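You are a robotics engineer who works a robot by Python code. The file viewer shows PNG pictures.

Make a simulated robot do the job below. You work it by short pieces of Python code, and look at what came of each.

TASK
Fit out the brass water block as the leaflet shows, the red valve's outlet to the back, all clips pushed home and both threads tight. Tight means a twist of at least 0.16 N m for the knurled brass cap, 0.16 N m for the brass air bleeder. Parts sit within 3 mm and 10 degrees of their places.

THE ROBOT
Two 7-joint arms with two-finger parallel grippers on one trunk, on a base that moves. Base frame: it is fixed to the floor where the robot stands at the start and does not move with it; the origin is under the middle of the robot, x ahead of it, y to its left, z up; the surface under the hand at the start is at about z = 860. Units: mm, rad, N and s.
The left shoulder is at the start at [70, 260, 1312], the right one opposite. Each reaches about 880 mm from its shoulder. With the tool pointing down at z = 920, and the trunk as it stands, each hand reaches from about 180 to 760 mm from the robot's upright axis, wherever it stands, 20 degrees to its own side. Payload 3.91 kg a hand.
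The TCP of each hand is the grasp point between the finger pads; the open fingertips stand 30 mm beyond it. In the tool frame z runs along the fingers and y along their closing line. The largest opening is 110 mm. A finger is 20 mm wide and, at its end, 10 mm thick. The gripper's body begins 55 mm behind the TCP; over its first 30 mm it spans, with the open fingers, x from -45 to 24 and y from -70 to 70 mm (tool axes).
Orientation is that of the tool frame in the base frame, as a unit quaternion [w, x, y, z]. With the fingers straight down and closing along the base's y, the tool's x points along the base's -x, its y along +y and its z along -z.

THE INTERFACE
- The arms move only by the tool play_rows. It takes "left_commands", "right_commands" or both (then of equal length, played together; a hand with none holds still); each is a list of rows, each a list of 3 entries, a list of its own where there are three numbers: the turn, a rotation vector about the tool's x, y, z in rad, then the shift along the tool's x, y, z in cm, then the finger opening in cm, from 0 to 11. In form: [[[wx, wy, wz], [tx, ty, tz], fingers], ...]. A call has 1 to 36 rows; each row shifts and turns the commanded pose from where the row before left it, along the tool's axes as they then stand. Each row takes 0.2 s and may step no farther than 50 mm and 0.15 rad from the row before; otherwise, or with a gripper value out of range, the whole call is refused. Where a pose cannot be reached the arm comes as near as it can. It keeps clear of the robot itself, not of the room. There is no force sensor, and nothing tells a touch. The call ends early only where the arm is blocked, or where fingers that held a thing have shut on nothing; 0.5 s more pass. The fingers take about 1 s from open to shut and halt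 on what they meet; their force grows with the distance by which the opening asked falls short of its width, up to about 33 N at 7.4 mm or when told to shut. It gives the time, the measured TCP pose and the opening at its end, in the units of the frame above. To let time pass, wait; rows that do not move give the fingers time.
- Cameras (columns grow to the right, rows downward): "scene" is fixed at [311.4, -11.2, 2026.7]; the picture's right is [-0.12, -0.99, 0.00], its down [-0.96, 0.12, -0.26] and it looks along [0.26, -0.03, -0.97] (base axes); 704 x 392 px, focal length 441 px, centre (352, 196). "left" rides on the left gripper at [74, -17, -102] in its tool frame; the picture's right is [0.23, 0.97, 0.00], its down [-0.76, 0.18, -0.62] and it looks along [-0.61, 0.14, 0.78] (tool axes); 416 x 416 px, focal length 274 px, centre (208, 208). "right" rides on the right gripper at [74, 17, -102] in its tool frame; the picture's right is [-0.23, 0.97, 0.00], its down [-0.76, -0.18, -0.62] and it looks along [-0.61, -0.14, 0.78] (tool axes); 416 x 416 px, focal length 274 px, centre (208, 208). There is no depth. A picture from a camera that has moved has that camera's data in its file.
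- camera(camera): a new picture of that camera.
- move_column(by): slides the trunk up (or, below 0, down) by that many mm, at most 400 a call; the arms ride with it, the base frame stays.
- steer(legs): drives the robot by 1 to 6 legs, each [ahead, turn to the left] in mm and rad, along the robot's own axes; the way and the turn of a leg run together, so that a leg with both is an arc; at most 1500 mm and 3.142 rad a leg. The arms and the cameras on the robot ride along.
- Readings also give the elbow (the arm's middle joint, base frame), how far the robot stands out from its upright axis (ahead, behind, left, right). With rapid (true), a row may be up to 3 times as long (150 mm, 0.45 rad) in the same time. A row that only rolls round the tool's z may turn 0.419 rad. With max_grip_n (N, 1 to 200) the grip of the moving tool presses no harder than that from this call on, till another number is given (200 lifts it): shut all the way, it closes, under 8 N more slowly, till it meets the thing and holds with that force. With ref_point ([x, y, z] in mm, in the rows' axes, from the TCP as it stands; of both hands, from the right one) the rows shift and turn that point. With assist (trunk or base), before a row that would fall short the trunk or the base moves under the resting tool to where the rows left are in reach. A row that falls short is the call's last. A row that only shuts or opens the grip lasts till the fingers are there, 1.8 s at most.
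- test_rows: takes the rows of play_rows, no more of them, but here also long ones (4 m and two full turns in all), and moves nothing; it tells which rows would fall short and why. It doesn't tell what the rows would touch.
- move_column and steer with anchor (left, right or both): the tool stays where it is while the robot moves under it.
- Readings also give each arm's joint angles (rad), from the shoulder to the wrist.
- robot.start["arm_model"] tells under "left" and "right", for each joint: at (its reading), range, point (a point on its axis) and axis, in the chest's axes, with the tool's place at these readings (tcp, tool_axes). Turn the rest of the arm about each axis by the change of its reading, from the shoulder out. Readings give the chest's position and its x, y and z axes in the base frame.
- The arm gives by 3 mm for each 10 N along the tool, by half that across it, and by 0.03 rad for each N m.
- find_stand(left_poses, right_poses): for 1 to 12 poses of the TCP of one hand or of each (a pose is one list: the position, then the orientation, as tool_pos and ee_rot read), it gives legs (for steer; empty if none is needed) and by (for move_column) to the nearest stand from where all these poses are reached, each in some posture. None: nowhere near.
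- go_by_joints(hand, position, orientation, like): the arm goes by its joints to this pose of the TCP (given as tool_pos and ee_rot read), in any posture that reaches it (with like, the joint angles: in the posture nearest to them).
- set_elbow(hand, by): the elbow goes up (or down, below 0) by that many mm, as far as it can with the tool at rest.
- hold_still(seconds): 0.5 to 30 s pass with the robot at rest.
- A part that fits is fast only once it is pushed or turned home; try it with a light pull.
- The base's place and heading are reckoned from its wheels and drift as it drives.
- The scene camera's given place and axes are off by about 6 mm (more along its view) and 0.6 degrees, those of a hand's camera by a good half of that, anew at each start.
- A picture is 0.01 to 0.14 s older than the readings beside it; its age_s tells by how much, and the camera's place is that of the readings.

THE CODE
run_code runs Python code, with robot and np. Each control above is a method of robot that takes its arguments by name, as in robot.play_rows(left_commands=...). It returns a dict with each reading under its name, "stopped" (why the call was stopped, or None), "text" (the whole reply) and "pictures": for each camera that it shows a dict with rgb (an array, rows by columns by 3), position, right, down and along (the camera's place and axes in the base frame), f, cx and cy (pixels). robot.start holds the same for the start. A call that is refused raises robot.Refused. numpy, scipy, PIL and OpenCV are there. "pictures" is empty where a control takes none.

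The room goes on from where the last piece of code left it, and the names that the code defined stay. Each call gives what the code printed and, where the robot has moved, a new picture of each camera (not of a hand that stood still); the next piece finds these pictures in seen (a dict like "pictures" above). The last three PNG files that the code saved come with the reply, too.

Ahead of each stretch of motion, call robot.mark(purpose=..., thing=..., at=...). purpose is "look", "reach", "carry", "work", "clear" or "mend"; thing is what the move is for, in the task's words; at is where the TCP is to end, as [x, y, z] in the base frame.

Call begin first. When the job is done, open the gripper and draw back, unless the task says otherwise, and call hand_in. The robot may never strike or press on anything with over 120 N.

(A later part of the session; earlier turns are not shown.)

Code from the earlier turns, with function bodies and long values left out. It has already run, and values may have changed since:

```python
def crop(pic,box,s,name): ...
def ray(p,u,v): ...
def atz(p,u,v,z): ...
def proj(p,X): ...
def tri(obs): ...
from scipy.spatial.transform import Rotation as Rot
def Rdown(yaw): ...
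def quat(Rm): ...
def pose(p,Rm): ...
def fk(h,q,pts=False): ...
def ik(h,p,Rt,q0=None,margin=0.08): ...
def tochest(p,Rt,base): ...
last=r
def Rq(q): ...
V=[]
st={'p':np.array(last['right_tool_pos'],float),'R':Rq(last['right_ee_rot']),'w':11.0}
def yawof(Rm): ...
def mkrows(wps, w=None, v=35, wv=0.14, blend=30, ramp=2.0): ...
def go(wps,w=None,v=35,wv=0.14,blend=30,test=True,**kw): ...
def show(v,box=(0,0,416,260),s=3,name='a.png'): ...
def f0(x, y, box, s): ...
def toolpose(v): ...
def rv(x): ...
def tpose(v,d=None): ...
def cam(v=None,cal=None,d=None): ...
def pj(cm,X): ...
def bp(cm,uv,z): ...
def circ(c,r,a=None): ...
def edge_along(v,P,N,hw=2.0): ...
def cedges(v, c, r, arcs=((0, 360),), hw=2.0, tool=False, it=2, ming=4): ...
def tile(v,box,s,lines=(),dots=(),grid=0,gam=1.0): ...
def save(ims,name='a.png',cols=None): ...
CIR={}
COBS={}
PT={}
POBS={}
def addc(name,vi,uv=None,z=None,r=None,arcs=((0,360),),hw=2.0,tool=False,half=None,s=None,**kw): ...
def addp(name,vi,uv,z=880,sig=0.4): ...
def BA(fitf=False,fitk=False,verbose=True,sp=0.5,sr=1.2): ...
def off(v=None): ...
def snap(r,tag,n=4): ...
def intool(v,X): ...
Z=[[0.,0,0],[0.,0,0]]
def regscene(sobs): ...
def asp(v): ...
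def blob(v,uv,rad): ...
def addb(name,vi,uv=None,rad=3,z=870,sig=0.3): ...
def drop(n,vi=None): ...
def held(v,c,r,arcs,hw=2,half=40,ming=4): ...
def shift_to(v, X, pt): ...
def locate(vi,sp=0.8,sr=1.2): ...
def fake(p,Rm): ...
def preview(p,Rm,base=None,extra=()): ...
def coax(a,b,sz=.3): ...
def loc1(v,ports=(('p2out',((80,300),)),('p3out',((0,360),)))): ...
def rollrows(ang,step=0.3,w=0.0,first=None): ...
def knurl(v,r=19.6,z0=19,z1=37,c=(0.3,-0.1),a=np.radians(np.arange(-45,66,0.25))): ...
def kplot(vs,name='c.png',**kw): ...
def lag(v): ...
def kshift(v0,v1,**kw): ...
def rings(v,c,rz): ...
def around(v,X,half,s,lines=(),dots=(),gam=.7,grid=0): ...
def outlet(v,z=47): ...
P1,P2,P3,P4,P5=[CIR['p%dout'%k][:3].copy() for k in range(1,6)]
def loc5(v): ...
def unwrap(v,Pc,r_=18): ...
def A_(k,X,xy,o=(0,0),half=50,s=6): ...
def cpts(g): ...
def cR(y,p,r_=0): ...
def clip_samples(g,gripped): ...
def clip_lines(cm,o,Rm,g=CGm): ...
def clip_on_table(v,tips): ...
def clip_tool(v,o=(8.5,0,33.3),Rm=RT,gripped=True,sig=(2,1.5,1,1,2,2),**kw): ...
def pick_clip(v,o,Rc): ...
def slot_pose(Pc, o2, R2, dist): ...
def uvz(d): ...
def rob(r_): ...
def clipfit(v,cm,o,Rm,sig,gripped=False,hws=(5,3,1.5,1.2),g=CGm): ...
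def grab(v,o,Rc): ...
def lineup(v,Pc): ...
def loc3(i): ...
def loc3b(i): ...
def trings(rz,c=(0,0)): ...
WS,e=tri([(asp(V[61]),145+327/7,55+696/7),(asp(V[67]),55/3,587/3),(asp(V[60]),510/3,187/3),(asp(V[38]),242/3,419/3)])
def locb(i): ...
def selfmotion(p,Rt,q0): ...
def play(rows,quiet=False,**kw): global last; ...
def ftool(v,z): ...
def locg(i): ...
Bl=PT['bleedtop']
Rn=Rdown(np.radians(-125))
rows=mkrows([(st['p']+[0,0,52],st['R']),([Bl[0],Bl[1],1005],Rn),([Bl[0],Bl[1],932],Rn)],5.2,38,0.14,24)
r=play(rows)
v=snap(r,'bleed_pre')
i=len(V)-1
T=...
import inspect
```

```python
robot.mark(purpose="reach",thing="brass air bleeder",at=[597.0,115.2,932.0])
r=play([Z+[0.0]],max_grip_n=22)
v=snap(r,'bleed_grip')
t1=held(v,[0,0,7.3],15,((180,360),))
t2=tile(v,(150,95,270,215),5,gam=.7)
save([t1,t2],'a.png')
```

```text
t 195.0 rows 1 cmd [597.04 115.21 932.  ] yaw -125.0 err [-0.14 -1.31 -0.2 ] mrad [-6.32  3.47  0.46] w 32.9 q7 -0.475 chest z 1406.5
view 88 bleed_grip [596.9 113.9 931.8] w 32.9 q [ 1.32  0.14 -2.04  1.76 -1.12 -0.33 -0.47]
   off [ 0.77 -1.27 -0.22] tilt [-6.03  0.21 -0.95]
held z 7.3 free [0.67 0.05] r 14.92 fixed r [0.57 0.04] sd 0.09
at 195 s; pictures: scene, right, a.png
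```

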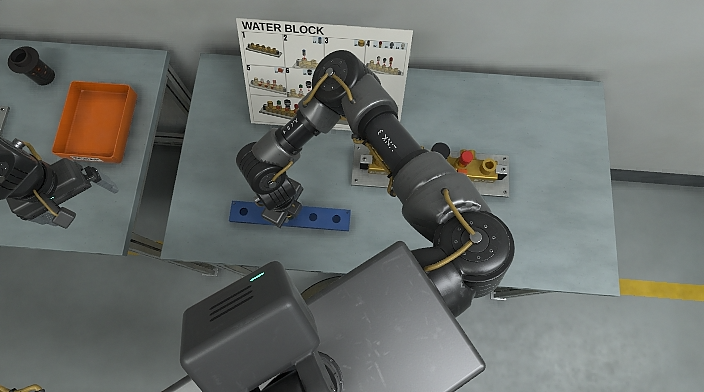

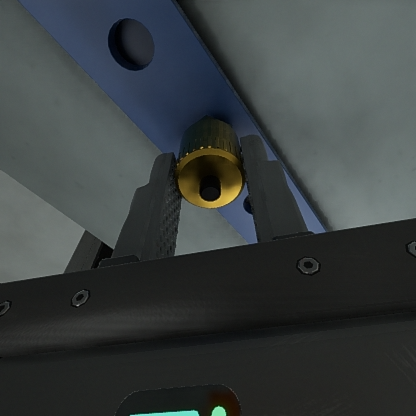

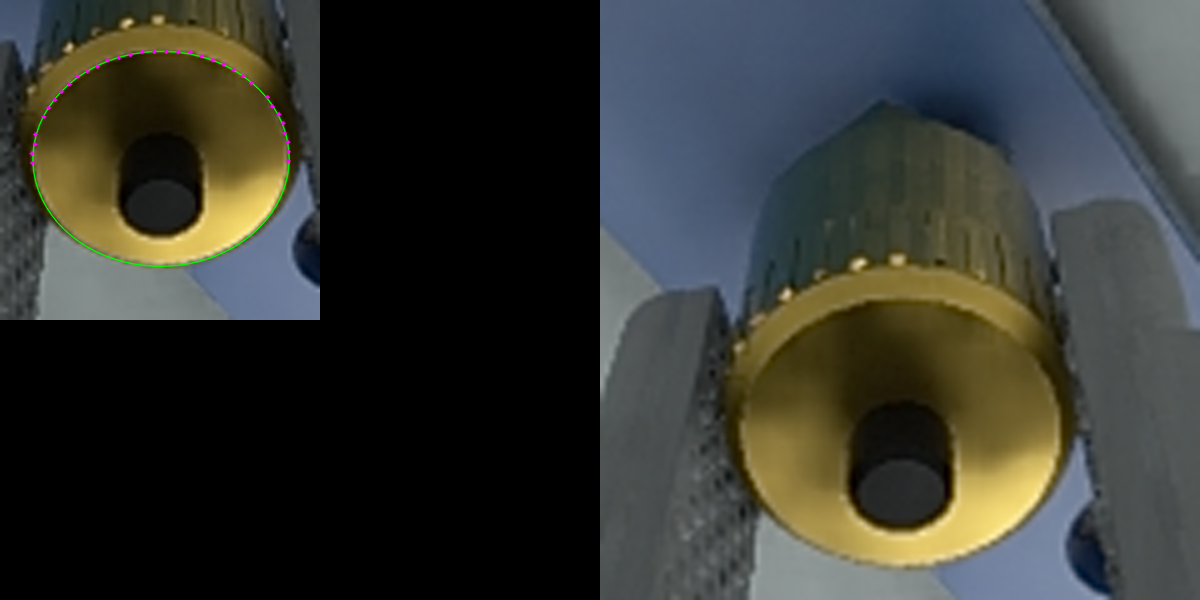

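```python
cp=np.array(last['chest position']);CA=np.array(last['chest axes']).T
D=np.radians
wps=[([597.3,115.0,985],Rdown(D(-125))),([675,-90,1105],Rdown(D(-105))),([672,-300,1112],Rdown(D(-85))),([655.6,-415.6,1100],Rdown(D(-76))),([655.6,-415.6,1030],Rdown(D(-76)))]
rows=mkrows(wps,v=38,blend=35)
print(len(rows))
q=np.array(last['right_joint angles']);p=st['p'].copy();Rm=st['R'].copy()
for wv,t,w in rows:
    p=p+Rm@np.array(t)*10;Rm=Rm@Rot.from_rotvec(wv).as_matrix()
    q,e=ik('right',CA.T@(p-cp),CA.T@Rm,q,margin=0.03)
    print(p.round(),q.round(2),round(e,2))
print(robot.test_rows(right_commands=rows)['text'])
```

```text
21
[597. 115. 944.] [ 1.35  0.14 -2.03  1.79 -1.14 -0.32 -0.44] 0.0
[598. 114. 967.] [ 1.4   0.15 -2.01  1.85 -1.16 -0.29 -0.39] 0.0
[604.  98. 993.] [ 1.45  0.19 -2.    1.95 -1.19 -0.27 -0.38] 0.0
[ 615.   68. 1013.] [ 1.5   0.28 -2.    2.05 -1.2  -0.26 -0.43] 0.0
[ 627.   38. 1030.] [ 1.54  0.38 -2.    2.13 -1.21 -0.25 -0.49] 0.0
[ 638.    7. 1048.] [ 1.59  0.47 -2.    2.21 -1.22 -0.24 -0.57] 0.0
[ 650.  -23. 1066.] [ 1.63  0.57 -2.    2.27 -1.23 -0.21 -0.67] 0.0
[ 661.  -53. 1083.] [ 1.69  0.68 -2.01  2.32 -1.24 -0.17 -0.78] 0.0
[ 671.  -84. 1099.] [ 1.74  0.79 -2.01  2.35 -1.26 -0.14 -0.9 ] 0.0
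[ 675. -119. 1106.] [ 1.77  0.9  -2.03  2.39 -1.28 -0.13 -1.04] 0.0
[ 674. -156. 1107.] [ 1.79  1.03 -2.04  2.42 -1.3  -0.14 -1.19] 0.0
[ 674. -193. 1108.] [ 1.82  1.16 -2.06  2.43 -1.32 -0.13 -1.36] 0.0
[ 673. -229. 1110.] [ 1.85  1.29 -2.07  2.43 -1.36 -0.12 -1.55] 0.0
[ 672. -266. 1111.] [ 1.88  1.42 -2.06  2.41 -1.41 -0.11 -1.76] 0.0
[ 671. -303. 1111.] [ 2.37  1.53 -2.54  2.37 -1.44 -0.1  -1.97] 1.49
[ 666. -339. 1108.] [ 2.31  1.56 -2.54  2.29 -1.44 -0.13 -2.11] 25.66
[ 661. -376. 1104.] [ 1.52  1.76 -1.68  2.26 -1.44 -0.1  -2.39] 0.0
[ 657. -405. 1094.] [ 1.51  1.82 -1.72  2.19 -1.39 -0.11 -2.57] 0.0
[ 656. -416. 1067.] [ 1.48  1.83 -1.82  2.13 -1.28 -0.16 -2.65] 0.0
[ 656. -416. 1042.] [ 1.46  1.8  -1.9   2.1  -1.17 -0.19 -2.68] 0.0
[ 656. -416. 1030.] [ 1.45  1.78 -1.94  2.08 -1.12 -0.21 -2.69] 0.0
right hand would fall short: row 16, 17, 18 (row 16: joint 3, 5 at its end (1 is at the shoulder); short by 35.0 mm and 0.052 rad; another posture of the arm reaches the last pose; with assist the robot looks for a place from which the rows are in reach)
at 195 s; pictures: scene
```

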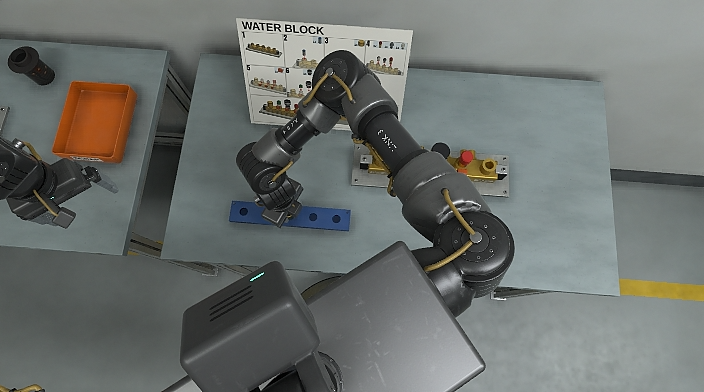

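```python
def chk(wps,**kw):
    rows=mkrows(wps,**kw)
    q=np.array(last['right_joint angles']);p=st['p'].copy();Rm=st['R'].copy();Q=[];Ps=[p.copy()]
    for wv,t,w in rows:
        p=p+Rm@np.array(t)*10;Rm=Rm@Rot.from_rotvec(wv).as_matrix()
        q,e=ik('right',CA.T@(p-cp),CA.T@Rm,q,margin=0.03);Q.append(np.r_[q,e]);Ps.append(p.copy())
    Q=np.array(Q);Ps=np.array(Ps)
    dense=np.concatenate([np.linspace(Ps[i],Ps[i+1],10) for i in range(len(Ps)-1)])
    print(len(rows),'qmin',Q.min(0).round(2),'qmax',Q.max(0).round(2))
    for n,P in (('cap',P1),('green',P2),('black',P3),('red',P4)):
        d=np.hypot(*(dense[:,:2]-np.array(P)[:2]).T);k=d.argmin();print('  ',n,'min horiz',d[k].round(),'bleeder end z',(dense[k,2]-72).round())
    print(robot.test_rows(right_commands=rows)['text']);return rows
front=[([597.3,115.0,985],Rdown(D(-125))),([640,-100,1050],Rdown(D(-105))),([622,-290,1058],Rdown(D(-87))),([622,-375,1055],Rdown(D(-79))),([655.6,-415.6,1050],Rdown(D(-76))),([655.6,-415.6,1028],Rdown(D(-76)))]
back=[([597.3,115.0,985],Rdown(D(-125))),([725,-100,1075],Rdown(D(-105))),([745,-280,1085],Rdown(D(-87))),([700,-400,1075],Rdown(D(-79))),([655.6,-415.6,1058],Rdown(D(-76))),([655.6,-415.6,1028],Rdown(D(-76)))]
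over=[([597.3,115.0,985],Rdown(D(-125))),([700,-90,1095],Rdown(D(-105))),([715,-280,1105],Rdown(D(-87))),([690,-385,1090],Rdown(D(-79))),([655.6,-415.6,1062],Rdown(D(-76))),([655.6,-415.6,1028],Rdown(D(-76)))]
for w_ in (front,back,over): chk(w_,v=38,blend=35)
```

```text
19 qmin [ 1.35  0.14 -2.37  1.79 -1.4  -0.39 -2.72  0.  ] qmax [ 1.92  1.87 -2.    2.48 -1.13 -0.23 -0.38  0.01]
   cap min horiz 73.0 bleeder end z 979.0
   green min horiz 66.0 bleeder end z 982.0
   black min horiz 59.0 bleeder end z 985.0
   red min horiz 45.0 bleeder end z 983.0
every row is in reach
21 qmin [ 1.35  0.14 -2.17  1.8  -1.39 -0.32 -2.71  0.  ] qmax [ 1.8   1.83 -2.    2.16 -1.14 -0.1  -0.39  0.  ]
   cap min horiz 20.0 bleeder end z 1005.0
   green min horiz 41.0 bleeder end z 1009.0
   black min horiz 57.0 bleeder end z 1011.0
   red min horiz 48.0 bleeder end z 1006.0
every row is in reach
21 qmin [ 1.35  0.14 -2.13  1.79 -1.44 -0.32 -2.71  0.  ] qmax [ 1.86  1.83 -1.94  2.29 -1.14 -0.09 -0.39  0.  ]
   cap min horiz 6.0 bleeder end z 1026.0
   green min horiz 13.0 bleeder end z 1029.0
   black min horiz 29.0 bleeder end z 1031.0
   red min horiz 29.0 bleeder end z 1022.0
every row is in reach
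at 195 s; pictures: scene
```

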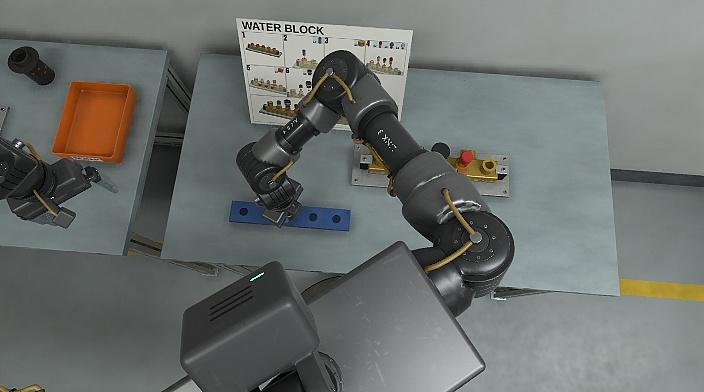

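```python
wps=[([597.3,115.0,990],Rdown(D(-125))),([712,-95,1085],Rdown(D(-105))),([735,-280,1096],Rdown(D(-87))),([695,-397,1080],Rdown(D(-79))),([655.6,-415.6,1060],Rdown(D(-76))),([655.6,-415.6,1028],Rdown(D(-76)))]
rows=chk(wps,v=35,blend=28)
robot.mark(purpose="carry",thing="brass air bleeder",at=[655.4,-415.6,1001.0])
r=go(wps,v=35,blend=28)
v=snap(r,'bleed_hover')
t1=held(v,[0,0,7.3],15,((180,360),))
cm=cam(v)
t2=tile(v,(100,10,320,230),4,[pj(cm,circ(P5,18)),pj(cm,circ(P4,18))],gam=.7)
save([t2,t1],'a.png')
```

```text
23 qmin [ 1.35  0.14 -2.18  1.79 -1.41 -0.32 -2.72  0.  ] qmax [ 1.83  1.84 -1.99  2.22 -1.14 -0.09 -0.37  0.  ]
   cap min horiz 8.0 bleeder end z 1016.0
   green min horiz 30.0 bleeder end z 1020.0
   black min horiz 49.0 bleeder end z 1022.0
   red min horiz 41.0 bleeder end z 1013.0
every row is in reach
t 200.1 rows 23 cmd [ 655.6 -415.6 1028. ] yaw -76.0 err [-2.1  0.5  0.6] mrad [ 0.54  7.19 -1.78] w 32.9 q7 -2.698 chest z 1407.3
view 89 bleed_hover [ 653.5 -415.1 1028.6] w 32.9 q [ 1.52  1.79 -2.    2.07 -1.14 -0.21 -2.7 ]
   off [-1.46  0.36  0.18] tilt [ 2.52  4.42 -2.28]
held z 7.3 free [0.76 0.04] r 14.91 fixed r [0.65 0.03] sd 0.08
at 200 s; pictures: scene, right, a.png
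```

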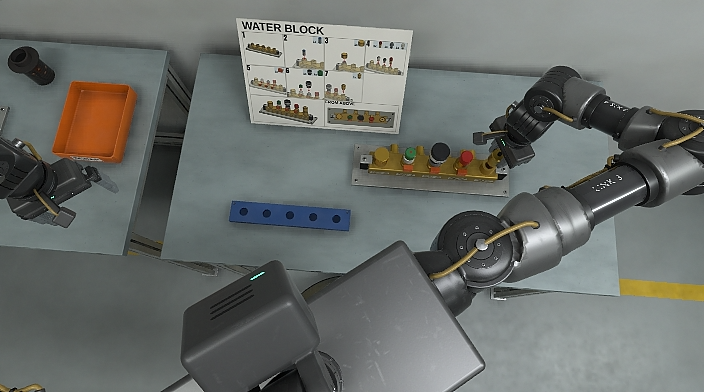

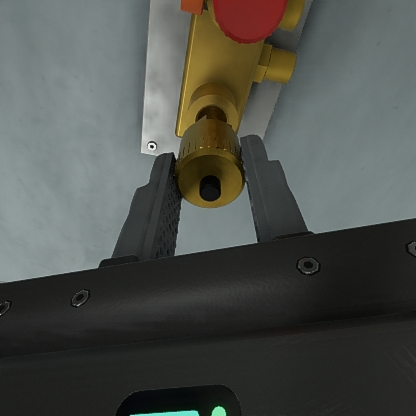

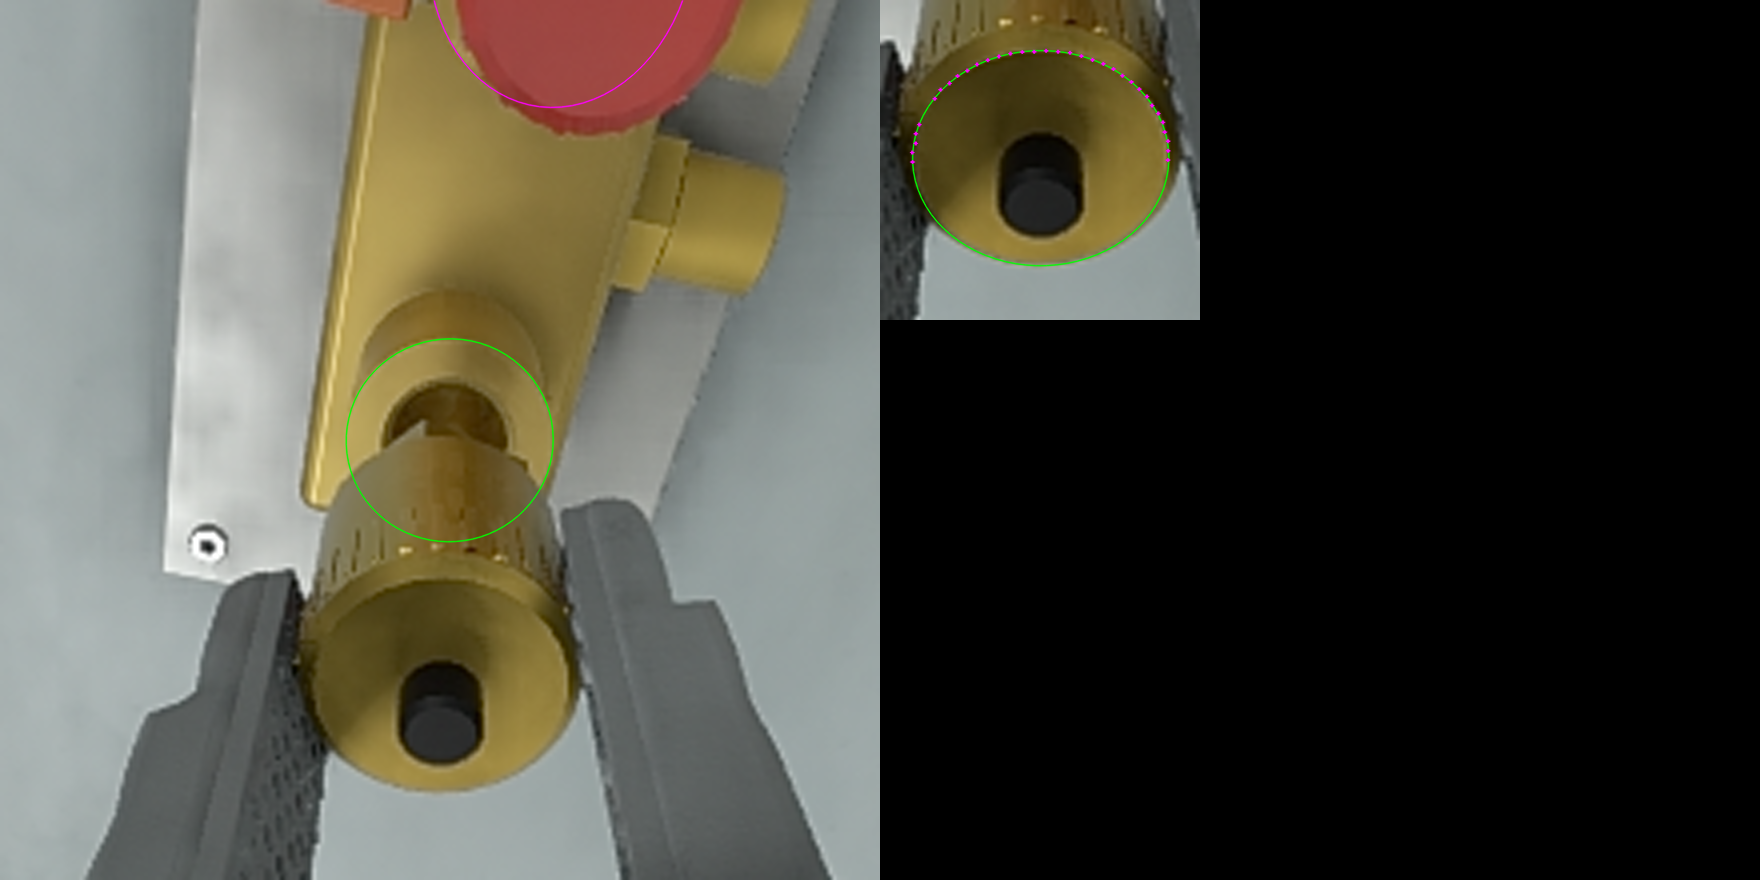

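```python
i=len(V)-1
print({k:np.round(c,2) for k,c in CIR.items() if k.startswith('p5')})
ims=[]
ims.append(addc('p5out',i,arcs=((170,250),(290,350)),hw=1.5,ming=2))
if 'p5in' in CIR: ims.append(addc('p5in',i,arcs=((185,355),),hw=1.5))
loc5(v)
print('P5 in tool',intool(v,P5))
print('shift',shift_to(v,P5,[0.65,0.03,87]))
print('tilt',Rot.from_matrix(tpose(v)[1]@st['R'].T).as_rotvec()*1000)
cm=cam(v)
t2=tile(v,(170,75,255,160),10,[pj(cm,circ(P5,18)),pj(cm,circ(P5,11)),pj(cam(),circ([0.65,0,47],17)),pj(cam(),circ([0.65,0,54],17))],gam=.7)
save([t2]+[x for x in ims if x is not None],'a.png')
```

```text
{'p5out': array([ 655.42, -415.6 ,  940.88,   18.02])}
p5out 89 [ 655.33 -415.58  940.88] r 18.00 sd 0.11 n 24
located 89 [ 654.24 -415.24 1028.2 ] off [-1.36  0.36  0.2 ] d [ 0.1   0.    0.02 -0.   -0.02  0.  ] cost 2.8
P5 in tool [-0.94  1.38 87.32]
shift [ 1.69 -1.22 -0.33]
tilt [ 2.52  4.4  -2.28]
at 200 s; pictures: a.png
```

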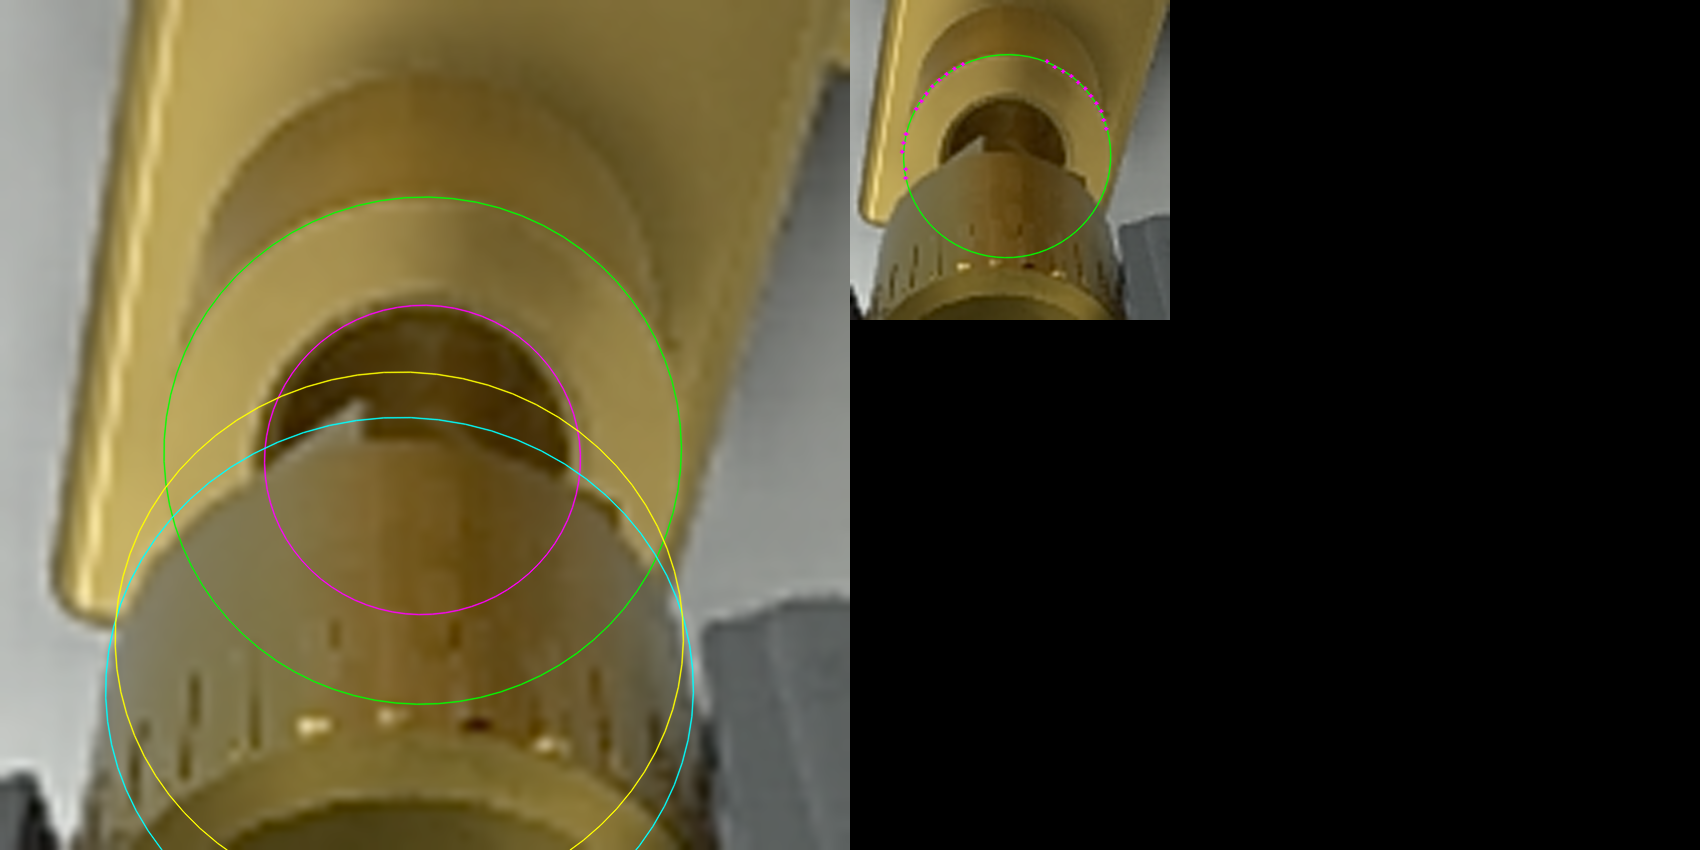

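```python
ims=[]
E,c,r_,sd=cedges(v,np.array(P5),11,((180,360),),2.5,False)
print('bore',c,r_,sd,intool(v,c))
ims.append(tile(v,(185,85,240,135),14,[pj(cm,circ(c,r_))],[E],gam=.8))
ims.append(tile(v,(185,85,240,135),14,gam=1.0))
save(ims,'a.png')
# earlier views of port 5
for k,vv in enumerate(V):
    if ('p5out',k) in COBS: print(k,vv['tag'],pj(cam(vv),np.array(P5)).round())
```

```text
bore [ 654.63 -415.55  940.88] 11.00852254881237 0.09800430099309254 [-0.7   0.62 87.32]
38 grey_over [415. 151.]
43 red_over [308. 114.]
44 red_close [310. 111.]
45 red_in [322. 130.]
46 red_press [323. 131.]
47 red_pull [323. 132.]
53 clip4_b [364.  81.]
54 clip4_press [364.  84.]
55 clip4_pull [364.  83.]
72 black_over3 [318. 215.]
73 black_close [320. 222.]
74 black_on [326. 232.]
75 black_press [326. 232.]
76 black_pull [326. 233.]
89 bleed_hover [212. 122.]
at 200 s; pictures: a.png
```

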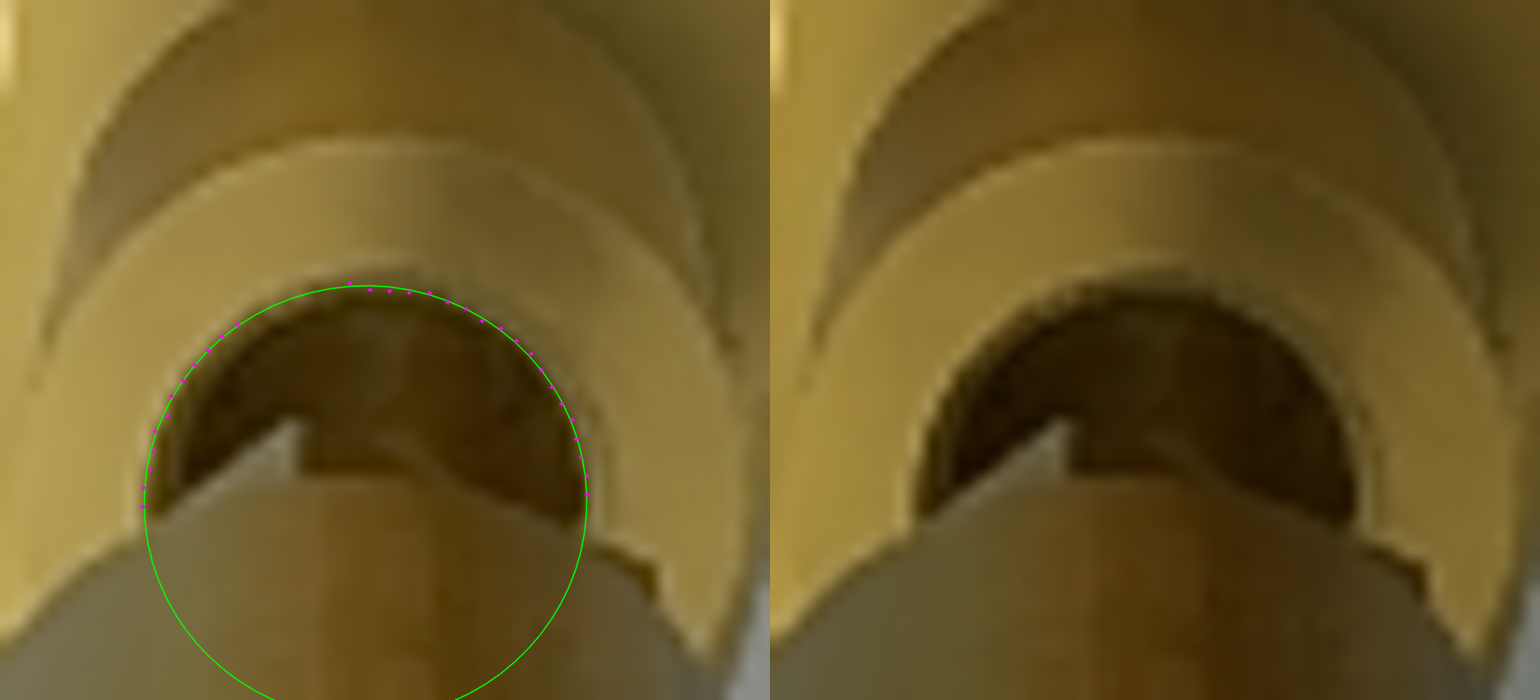

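```python
s=shift_to(v,P5,[0.95,0,70]);print(s)
tgt=st['p']+np.r_[0.85*s[:2],0];tgt[2]=1013.5
r=go([(tgt,st['R'])],v=14,test=False)
v=snap(r,'bleed_close');i=len(V)-1
ims=[addc('p5out',i,arcs=((195,255),(290,345)),hw=1.5,ming=2)]
loc5(v)
print('P5 in tool',intool(v,P5),'shift',shift_to(v,P5,[0.95,0,70]))
ims.append(held(v,[0,0,7.3],15,((180,360),)))
cm=cam(v)
t2=tile(v,(130,60,290,220),5,[pj(cm,circ(P5,18))],gam=.7)
save([t2]+ims,'a.png')
```

```text
[  1.71  -1.46 -17.33]
t 201.1 rows 3 cmd [ 657.06 -416.84 1013.5 ] yaw -76.0 err [-1.56 -0.46 -0.1 ] mrad [ 0.54  7.19 -1.78] w 32.9 q7 -2.721 chest z 1407.3
view 90 bleed_close [ 655.5 -417.3 1013.4] w 32.9 q [ 1.5   1.77 -2.05  2.04 -1.07 -0.22 -2.72]
   off [-0.81 -1.   -0.61] tilt [ 0.24  6.04 -3.02]
p5out 90 [ 656.02 -416.85  940.88] r 18.81 sd 0.13 n 17
located 90 [ 655.68 -417.93 1011.88] off [-1.38 -1.08 -1.62] d [-0.56 -0.08 -1.01 -0.07  0.1   0.  ] cost 17.3
P5 in tool [ 2.2   0.73 71.  ] shift [ 0.4   1.39 -1.  ]
held z 7.3 free [0.76 0.05] r 14.92 fixed r [0.65 0.03] sd 0.09
at 201 s; pictures: scene, right
```

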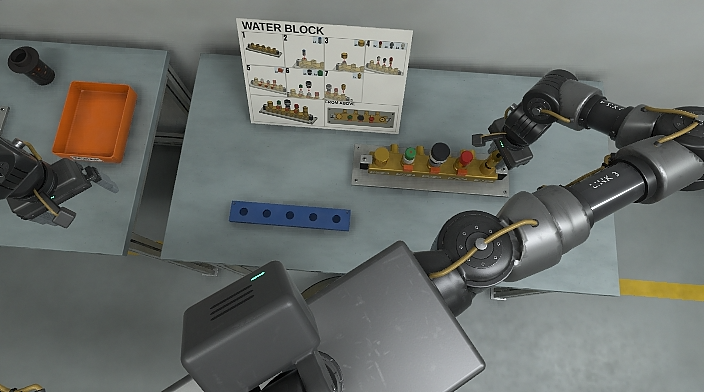

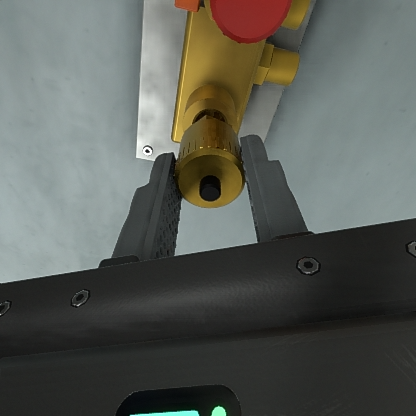

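```python
v['d']=np.zeros(6)
ims=[addc('p5out',i,arcs=((205,262),(295,325)),hw=1.5,ming=2)]
locate(i)
print('P5 in tool',intool(v,P5),'shift',shift_to(v,P5,[0.95,0,70]))
cm=cam(v)
E,c,r_,sd=cedges(v,np.array(P5),11,((215,330),),2.5,False)
print('bore',c,r_,sd,intool(v,c))
t2=tile(v,(135,80,255,170),10,[pj(cm,circ(P5,18)),pj(cm,circ(P5,11.7)),pj(cm,circ(PT['sFR'],3.3)),pj(cm,circ(PT['sBR'],3.3))],[COBS[('p5out',i)]],gam=.8)
print([(k,POBS[k][0],pj(cm,PT[k[0]])) for k in POBS if k[1]==i])
save([t2],'b.png')
```

```text
p5out 90 [ 655.88 -416.74  940.88] r 18.70 sd 0.09 n 14
located 90 [ 655.85 -417.63 1012.57] off [-1.21 -0.78 -0.93] d [-0.39  0.22 -0.32  0.01  0.05  0.  ] cost 4.2
P5 in tool [ 1.94  0.49 71.69] shift [ 0.23  1.08 -1.69]
bore [ 655.38 -416.14  940.88] 12.072272681671938 0.10146438031786942 [ 1.43  0.32 71.69]
[]
at 201 s; pictures: b.png
```

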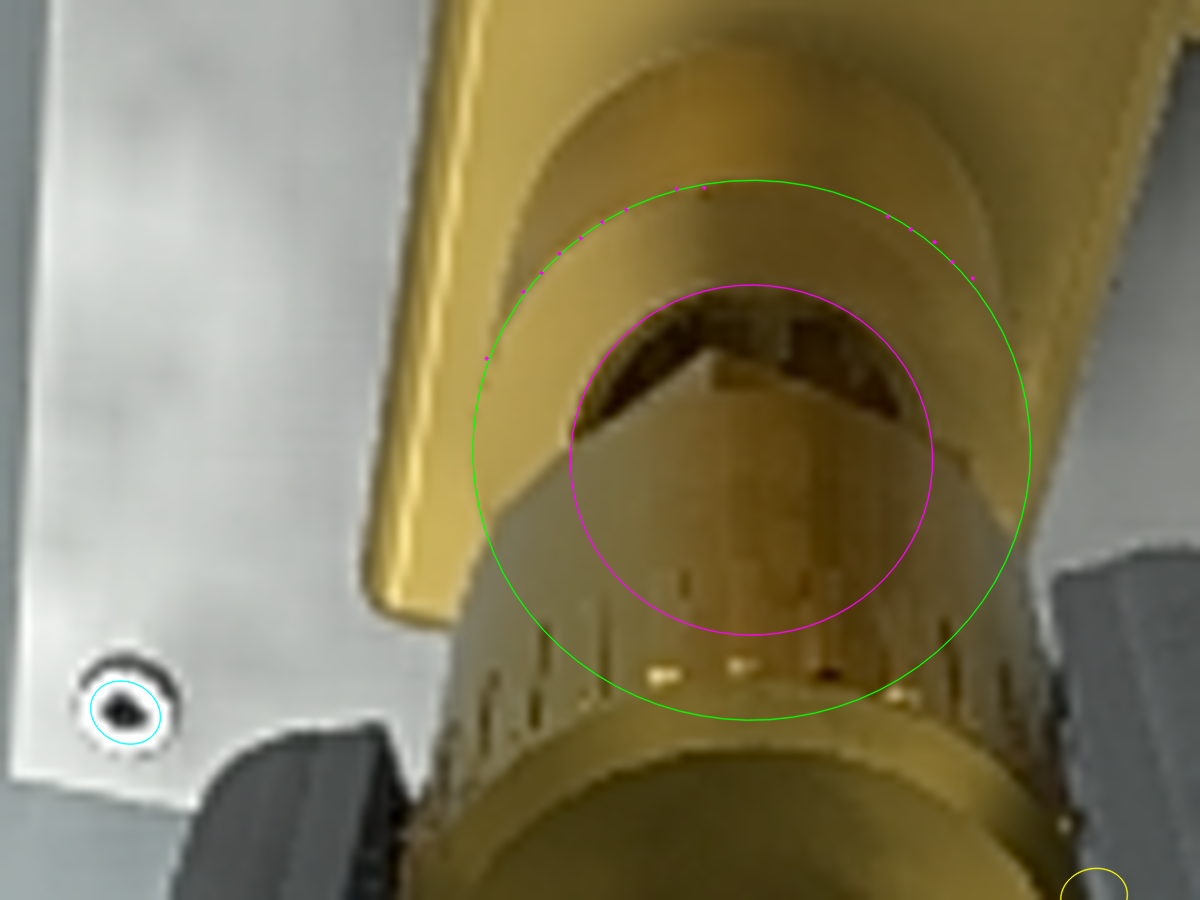

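```python
def locp5(v,arcs=((205,262),)):
    i=len(V)-1;cm=cam(v);v['d']=np.zeros(6)
    if arcs: addc('p5out',i,arcs=arcs,hw=1.5,ming=2)
    for n,mm in (('sFR',3.0),):
        dep=((PT[n]-cm[0])@cm[1])[2];addb(n,i,rad=mm*274/dep)
    locate(i);print('P5 in tool',intool(v,P5),'shift',shift_to(v,P5,[0.9,0,60]))
locp5(v)
s=shift_to(v,P5,[0.95,0,70]);print(s)
tgt=st['p']+np.r_[0.7*s[:2],0];tgt[2]=1000.5
mid=tgt.copy();mid[2]=1011
r=go([(mid,st['R']),(tgt,st['R'])],v=6,blend=1,test=False)
v=snap(r,'bleed_in');i=len(V)-1
locp5(v)
t1=held(v,[0,0,7.3],15,((180,360),))
cm=cam(v)
t2=tile(v,(130,60,290,220),5,[pj(cm,circ(P5,18))],gam=.7)
save([t2,t1],'a.png')
```

```text
p5out 90 [ 655.7  -416.42  940.88] r 18.33 sd 0.05 n 8
sFR 90 [147.4  151.31] [0.24 0.41]
located 90 [ 656.11 -417.32 1012.87] off [-0.94 -0.48 -0.63] d [-0.13  0.52 -0.02 -0.06  0.09  0.05] cost 1.4
P5 in tool [ 1.72  0.16 72.  ] shift [ -0.11   0.84 -12.  ]
[-0.04  0.79 -2.  ]
t 202.4 rows 5 cmd [ 657.03 -416.29 1000.5 ] yaw -76.0 err [-1.83  0.69  1.2 ] mrad [ 5.27  3.5  -1.78] w 32.9 q7 -2.737 chest z 1405.9
view 91 bleed_in [ 655.2 -415.6 1001.7] w 32.9 q [ 1.48  1.75 -2.08  2.02 -1.01 -0.23 -2.74]
   off [-0.82  0.51  1.61] tilt [ 6.04  1.73 -1.24]
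p5out 91 [ 655.48 -415.61  940.88] r 18.03 sd 0.16 n 8
sFR 91 [145.21 158.94] [ 0.57 -0.25]
located 91 [ 655.99 -415.74 1002.46] off [-1.04  0.56  1.96] d [-0.22  0.04  0.35 -0.14  0.33 -0.11] cost 7.6
P5 in tool [-0.12 -0.49 61.59] shift [-0.23 -1.09 -1.59]
held z 7.3 free [1.27 0.07] r 14.88 fixed r [1.12 0.04] sd 0.09
at 202 s; pictures: scene, right, a.png
```

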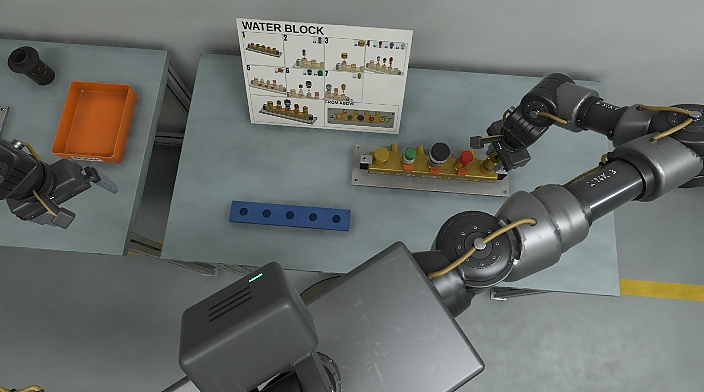

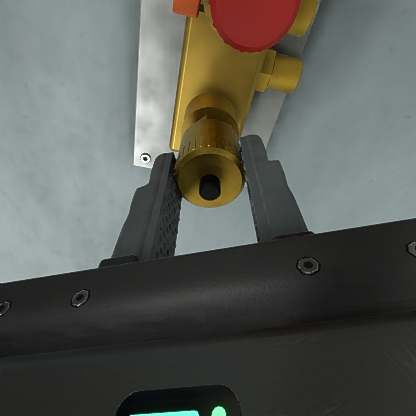

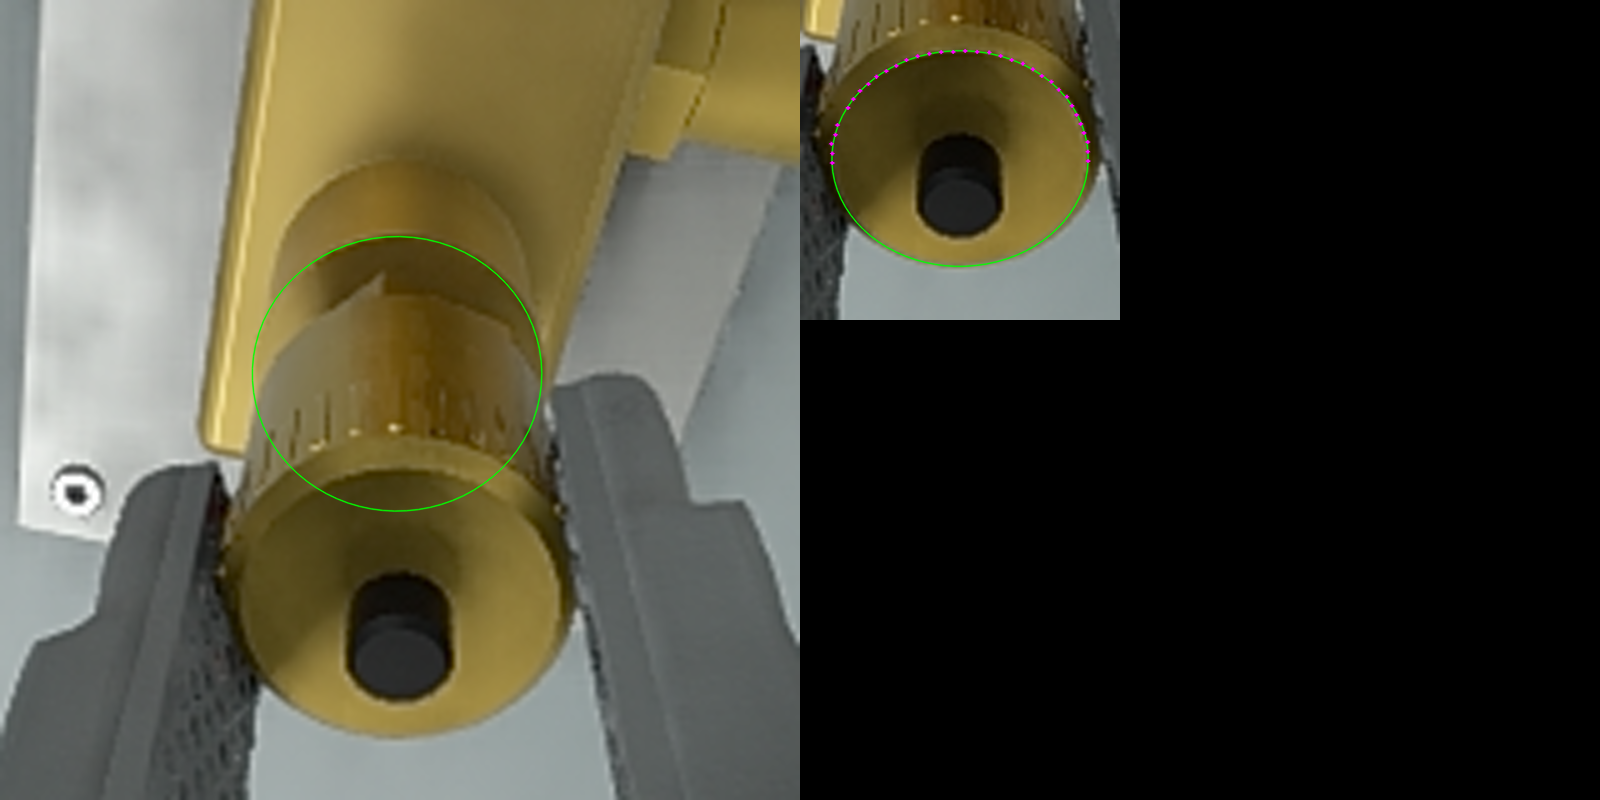

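```python
robot.mark(purpose="work",thing="brass air bleeder",at=[655.4,-415.6,999.0])
v0=v
rows=rollrows(5.56,step=0.3,w=0.0,first=[-0.3,-0.2,-1.5])
print(len(rows),robot.test_rows(right_commands=rows)['text'])
r=play(rows)
v=snap(r,'bleed_turn1');i=len(V)-1
t1=held(v,[0,0,7.3],15,((180,360),))
cm=cam(v)
t0=tile(v0,(150,80,270,220),6,gam=.7)
t2=tile(v,(150,80,270,220),6,[pj(cm,circ(P5,18))],gam=.7)
save([t0,t2,t1],'a.png')
```

```text
20 every row is in reach
t 206.7 rows 20 cmd [ 656.73 -416.49  999.  ] yaw -34.6 err [-1.63  1.79  2.2 ] mrad [-0.   -0.    2.15] w 32.9 q7 2.815 chest z 1406.4
view 92 bleed_turn1 [ 655.1 -414.7 1001.2] w 32.9 q [ 1.62  1.76 -2.2   2.02 -1.05 -0.24  2.81]
   off [-0.72  1.69  1.74] tilt [1.45 0.13 2.05]
held z 7.3 free [1.28 0.15] r 14.82 fixed r [1.05 0.11] sd 0.11
at 207 s; pictures: scene, right
```

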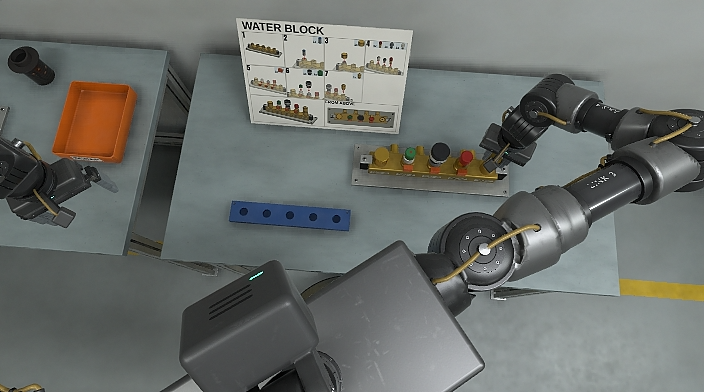

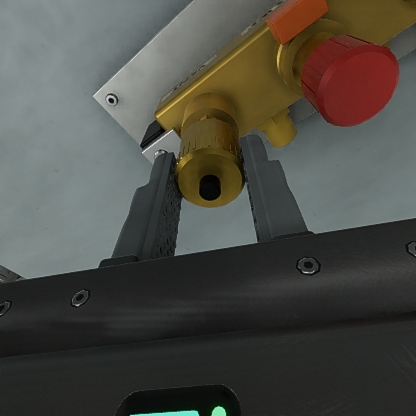

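```python
locp5(v,arcs=((205,262),(290,340)))
cm=cam(v)
t0=tile(v0,(160,85,260,215),7,gam=.7)
t2=tile(v,(160,85,260,215),7,[pj(cm,circ(P5,18))],[COBS[('p5out',i)]],gam=.7)
save([t0,t2],'b.png')
```

```text
p5out 92 [ 655.7  -414.64  940.88] r 17.89 sd 0.08 n 21
sFR 92 [111.33 100.68] [ 0.64 -0.57]
located 92 [ 655.67 -415.66 1000.5 ] off [-1.06  0.83  1.5 ] d [-0.34 -0.86 -0.24 -0.07 -0.26  0.21] cost 4.2
P5 in tool [ 0.2  -0.17 59.62] shift [ 0.48 -0.53  0.38]
at 207 s; pictures: b.png
```

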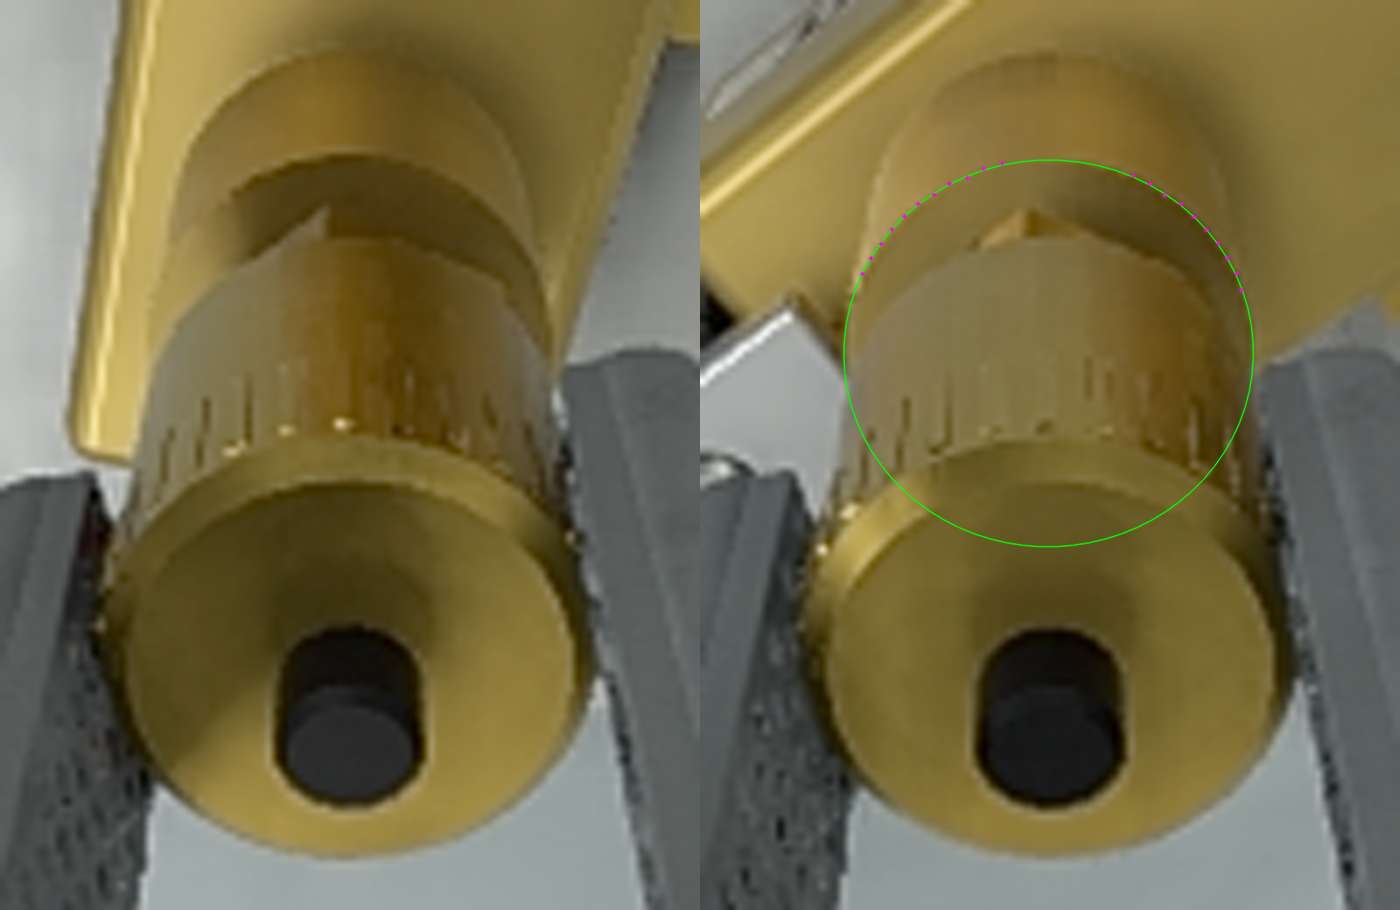

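```python
c0=cam()
def bpx(uv,x=10):
    a=bp(c0,np.array(uv,float),0.0);o=c0[0];d=a-o;return o+d*(x-o[0])/d[0]
for uv in [(241,137),(252,135),(258,139),(265,160.6),(279,160.6),(285,177),(300,210)]:
    print(uv,bpx(uv).round(1))
print({k:np.round(c,1) for k,c in CIR.items() if 'red' in k})
cm=cam(v)
P4t=np.r_[P4[:2],991]
save([tile(v,(280,10,416,146),6,[pj(cm,circ(P4t,17)),pj(cm,circ(P4t-[0,0,2],19))],gam=.7)],'b.png')
```

```text
(241, 137) [10.  18.  29.6]
(252, 135) [10.  23.5 29.1]
(258, 139) [10.  25.7 23.4]
(265, 160.6) [10.  25.7  2.3]
(279, 160.6) [10.  31.1  0.1]
(285, 177) [ 10.   30.8 -12.4]
(300, 210) [ 10.   31.3 -32.2]
{'red': array([620.8, 237. , 939.9,  14.9]), 'redin': array([ 668.9, -346.9,  989.3,   14.9])}
at 207 s; pictures: b.png
```

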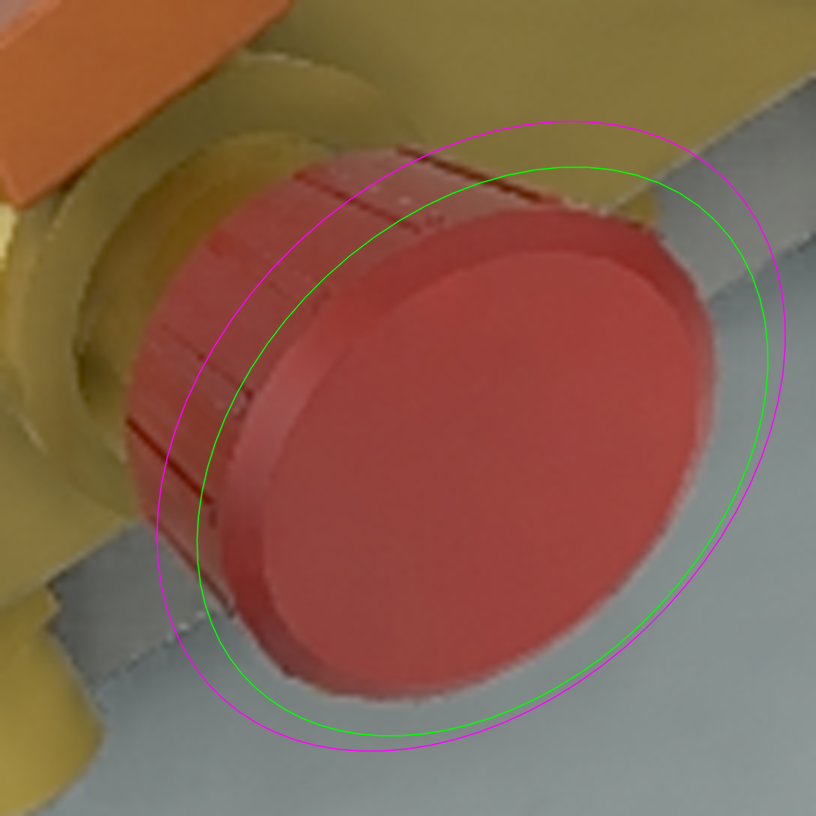

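```python
robot.mark(purpose="work",thing="brass air bleeder",at=[655.4,-415.6,997.5])
r=play([Z+[4.8]]+rollrows(-5.56,step=0.41,w=4.8)+[Z+[0.0]],max_grip_n=20)
v1=snap(r,'bleed_grip2')
locp5(v1,arcs=((205,262),(290,340)))
r=play(rollrows(5.56,step=0.3,w=0.0,first=[0,0,-1.5]))
v=snap(r,'bleed_turn2');i=len(V)-1
locp5(v,arcs=((205,262),(290,340)))
save([tile(x,(160,85,260,215),7,gam=.7) for x in (v1,v)],'c.png')
```

```text
t 211.4 rows 17 cmd [ 656.73 -416.49  999.  ] yaw -76.0 err [-1.13 -0.41  0.5 ] mrad [-2.81 -0.34  1.03] w 32.9 q7 -2.726 chest z 1405.9
view 93 bleed_grip2 [ 655.6 -416.9  999.5] w 32.9 q [ 1.36  1.73 -2.    2.02 -0.97 -0.23 -2.73]
   off [-0.65 -0.18  0.53] tilt [-3.28 -0.03  0.69]
p5out 93 [ 655.62 -416.32  940.88] r 18.28 sd 0.10 n 18
sFR 93 [143.79 158.94] [0.09 0.72]
located 93 [ 655.85 -416.46  998.96] off [-0.88  0.03 -0.04] d [-0.23  0.21 -0.57  0.26 -0.14 -0.08] cost 4.0
P5 in tool [ 1.11 -0.17 58.08] shift [-0.22  0.17  1.92]
t 215.8 rows 20 cmd [ 656.73 -416.49  997.5 ] yaw -34.6 err [-1.13 -0.51 -0.2 ] mrad [ 0.13 -6.32  0.24] w 32.9 q7 2.819 chest z 1406.6
view 94 bleed_turn2 [ 655.6 -417.   997.3] w 32.9 q [ 1.52  1.75 -2.13  2.01 -1.   -0.24  2.82]
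   off [-0.75  0.31 -0.53] tilt [ 0.28 -2.52  0.15]
p5out 94 [ 655.24 -415.76  940.88] r 18.06 sd 0.06 n 20
sFR 94 [109.49 101.13] [-0.54 -0.17]
located 94 [ 656.25 -416.11  996.76] off [-0.48  0.38 -0.74] d [ 0.27  0.07 -0.22  0.   -0.2   0.13] cost 1.5
P5 in tool [ 1.09 -0.15 55.88] shift [-0.25 -0.02  4.12]
at 216 s; pictures: scene, right, c.png
```

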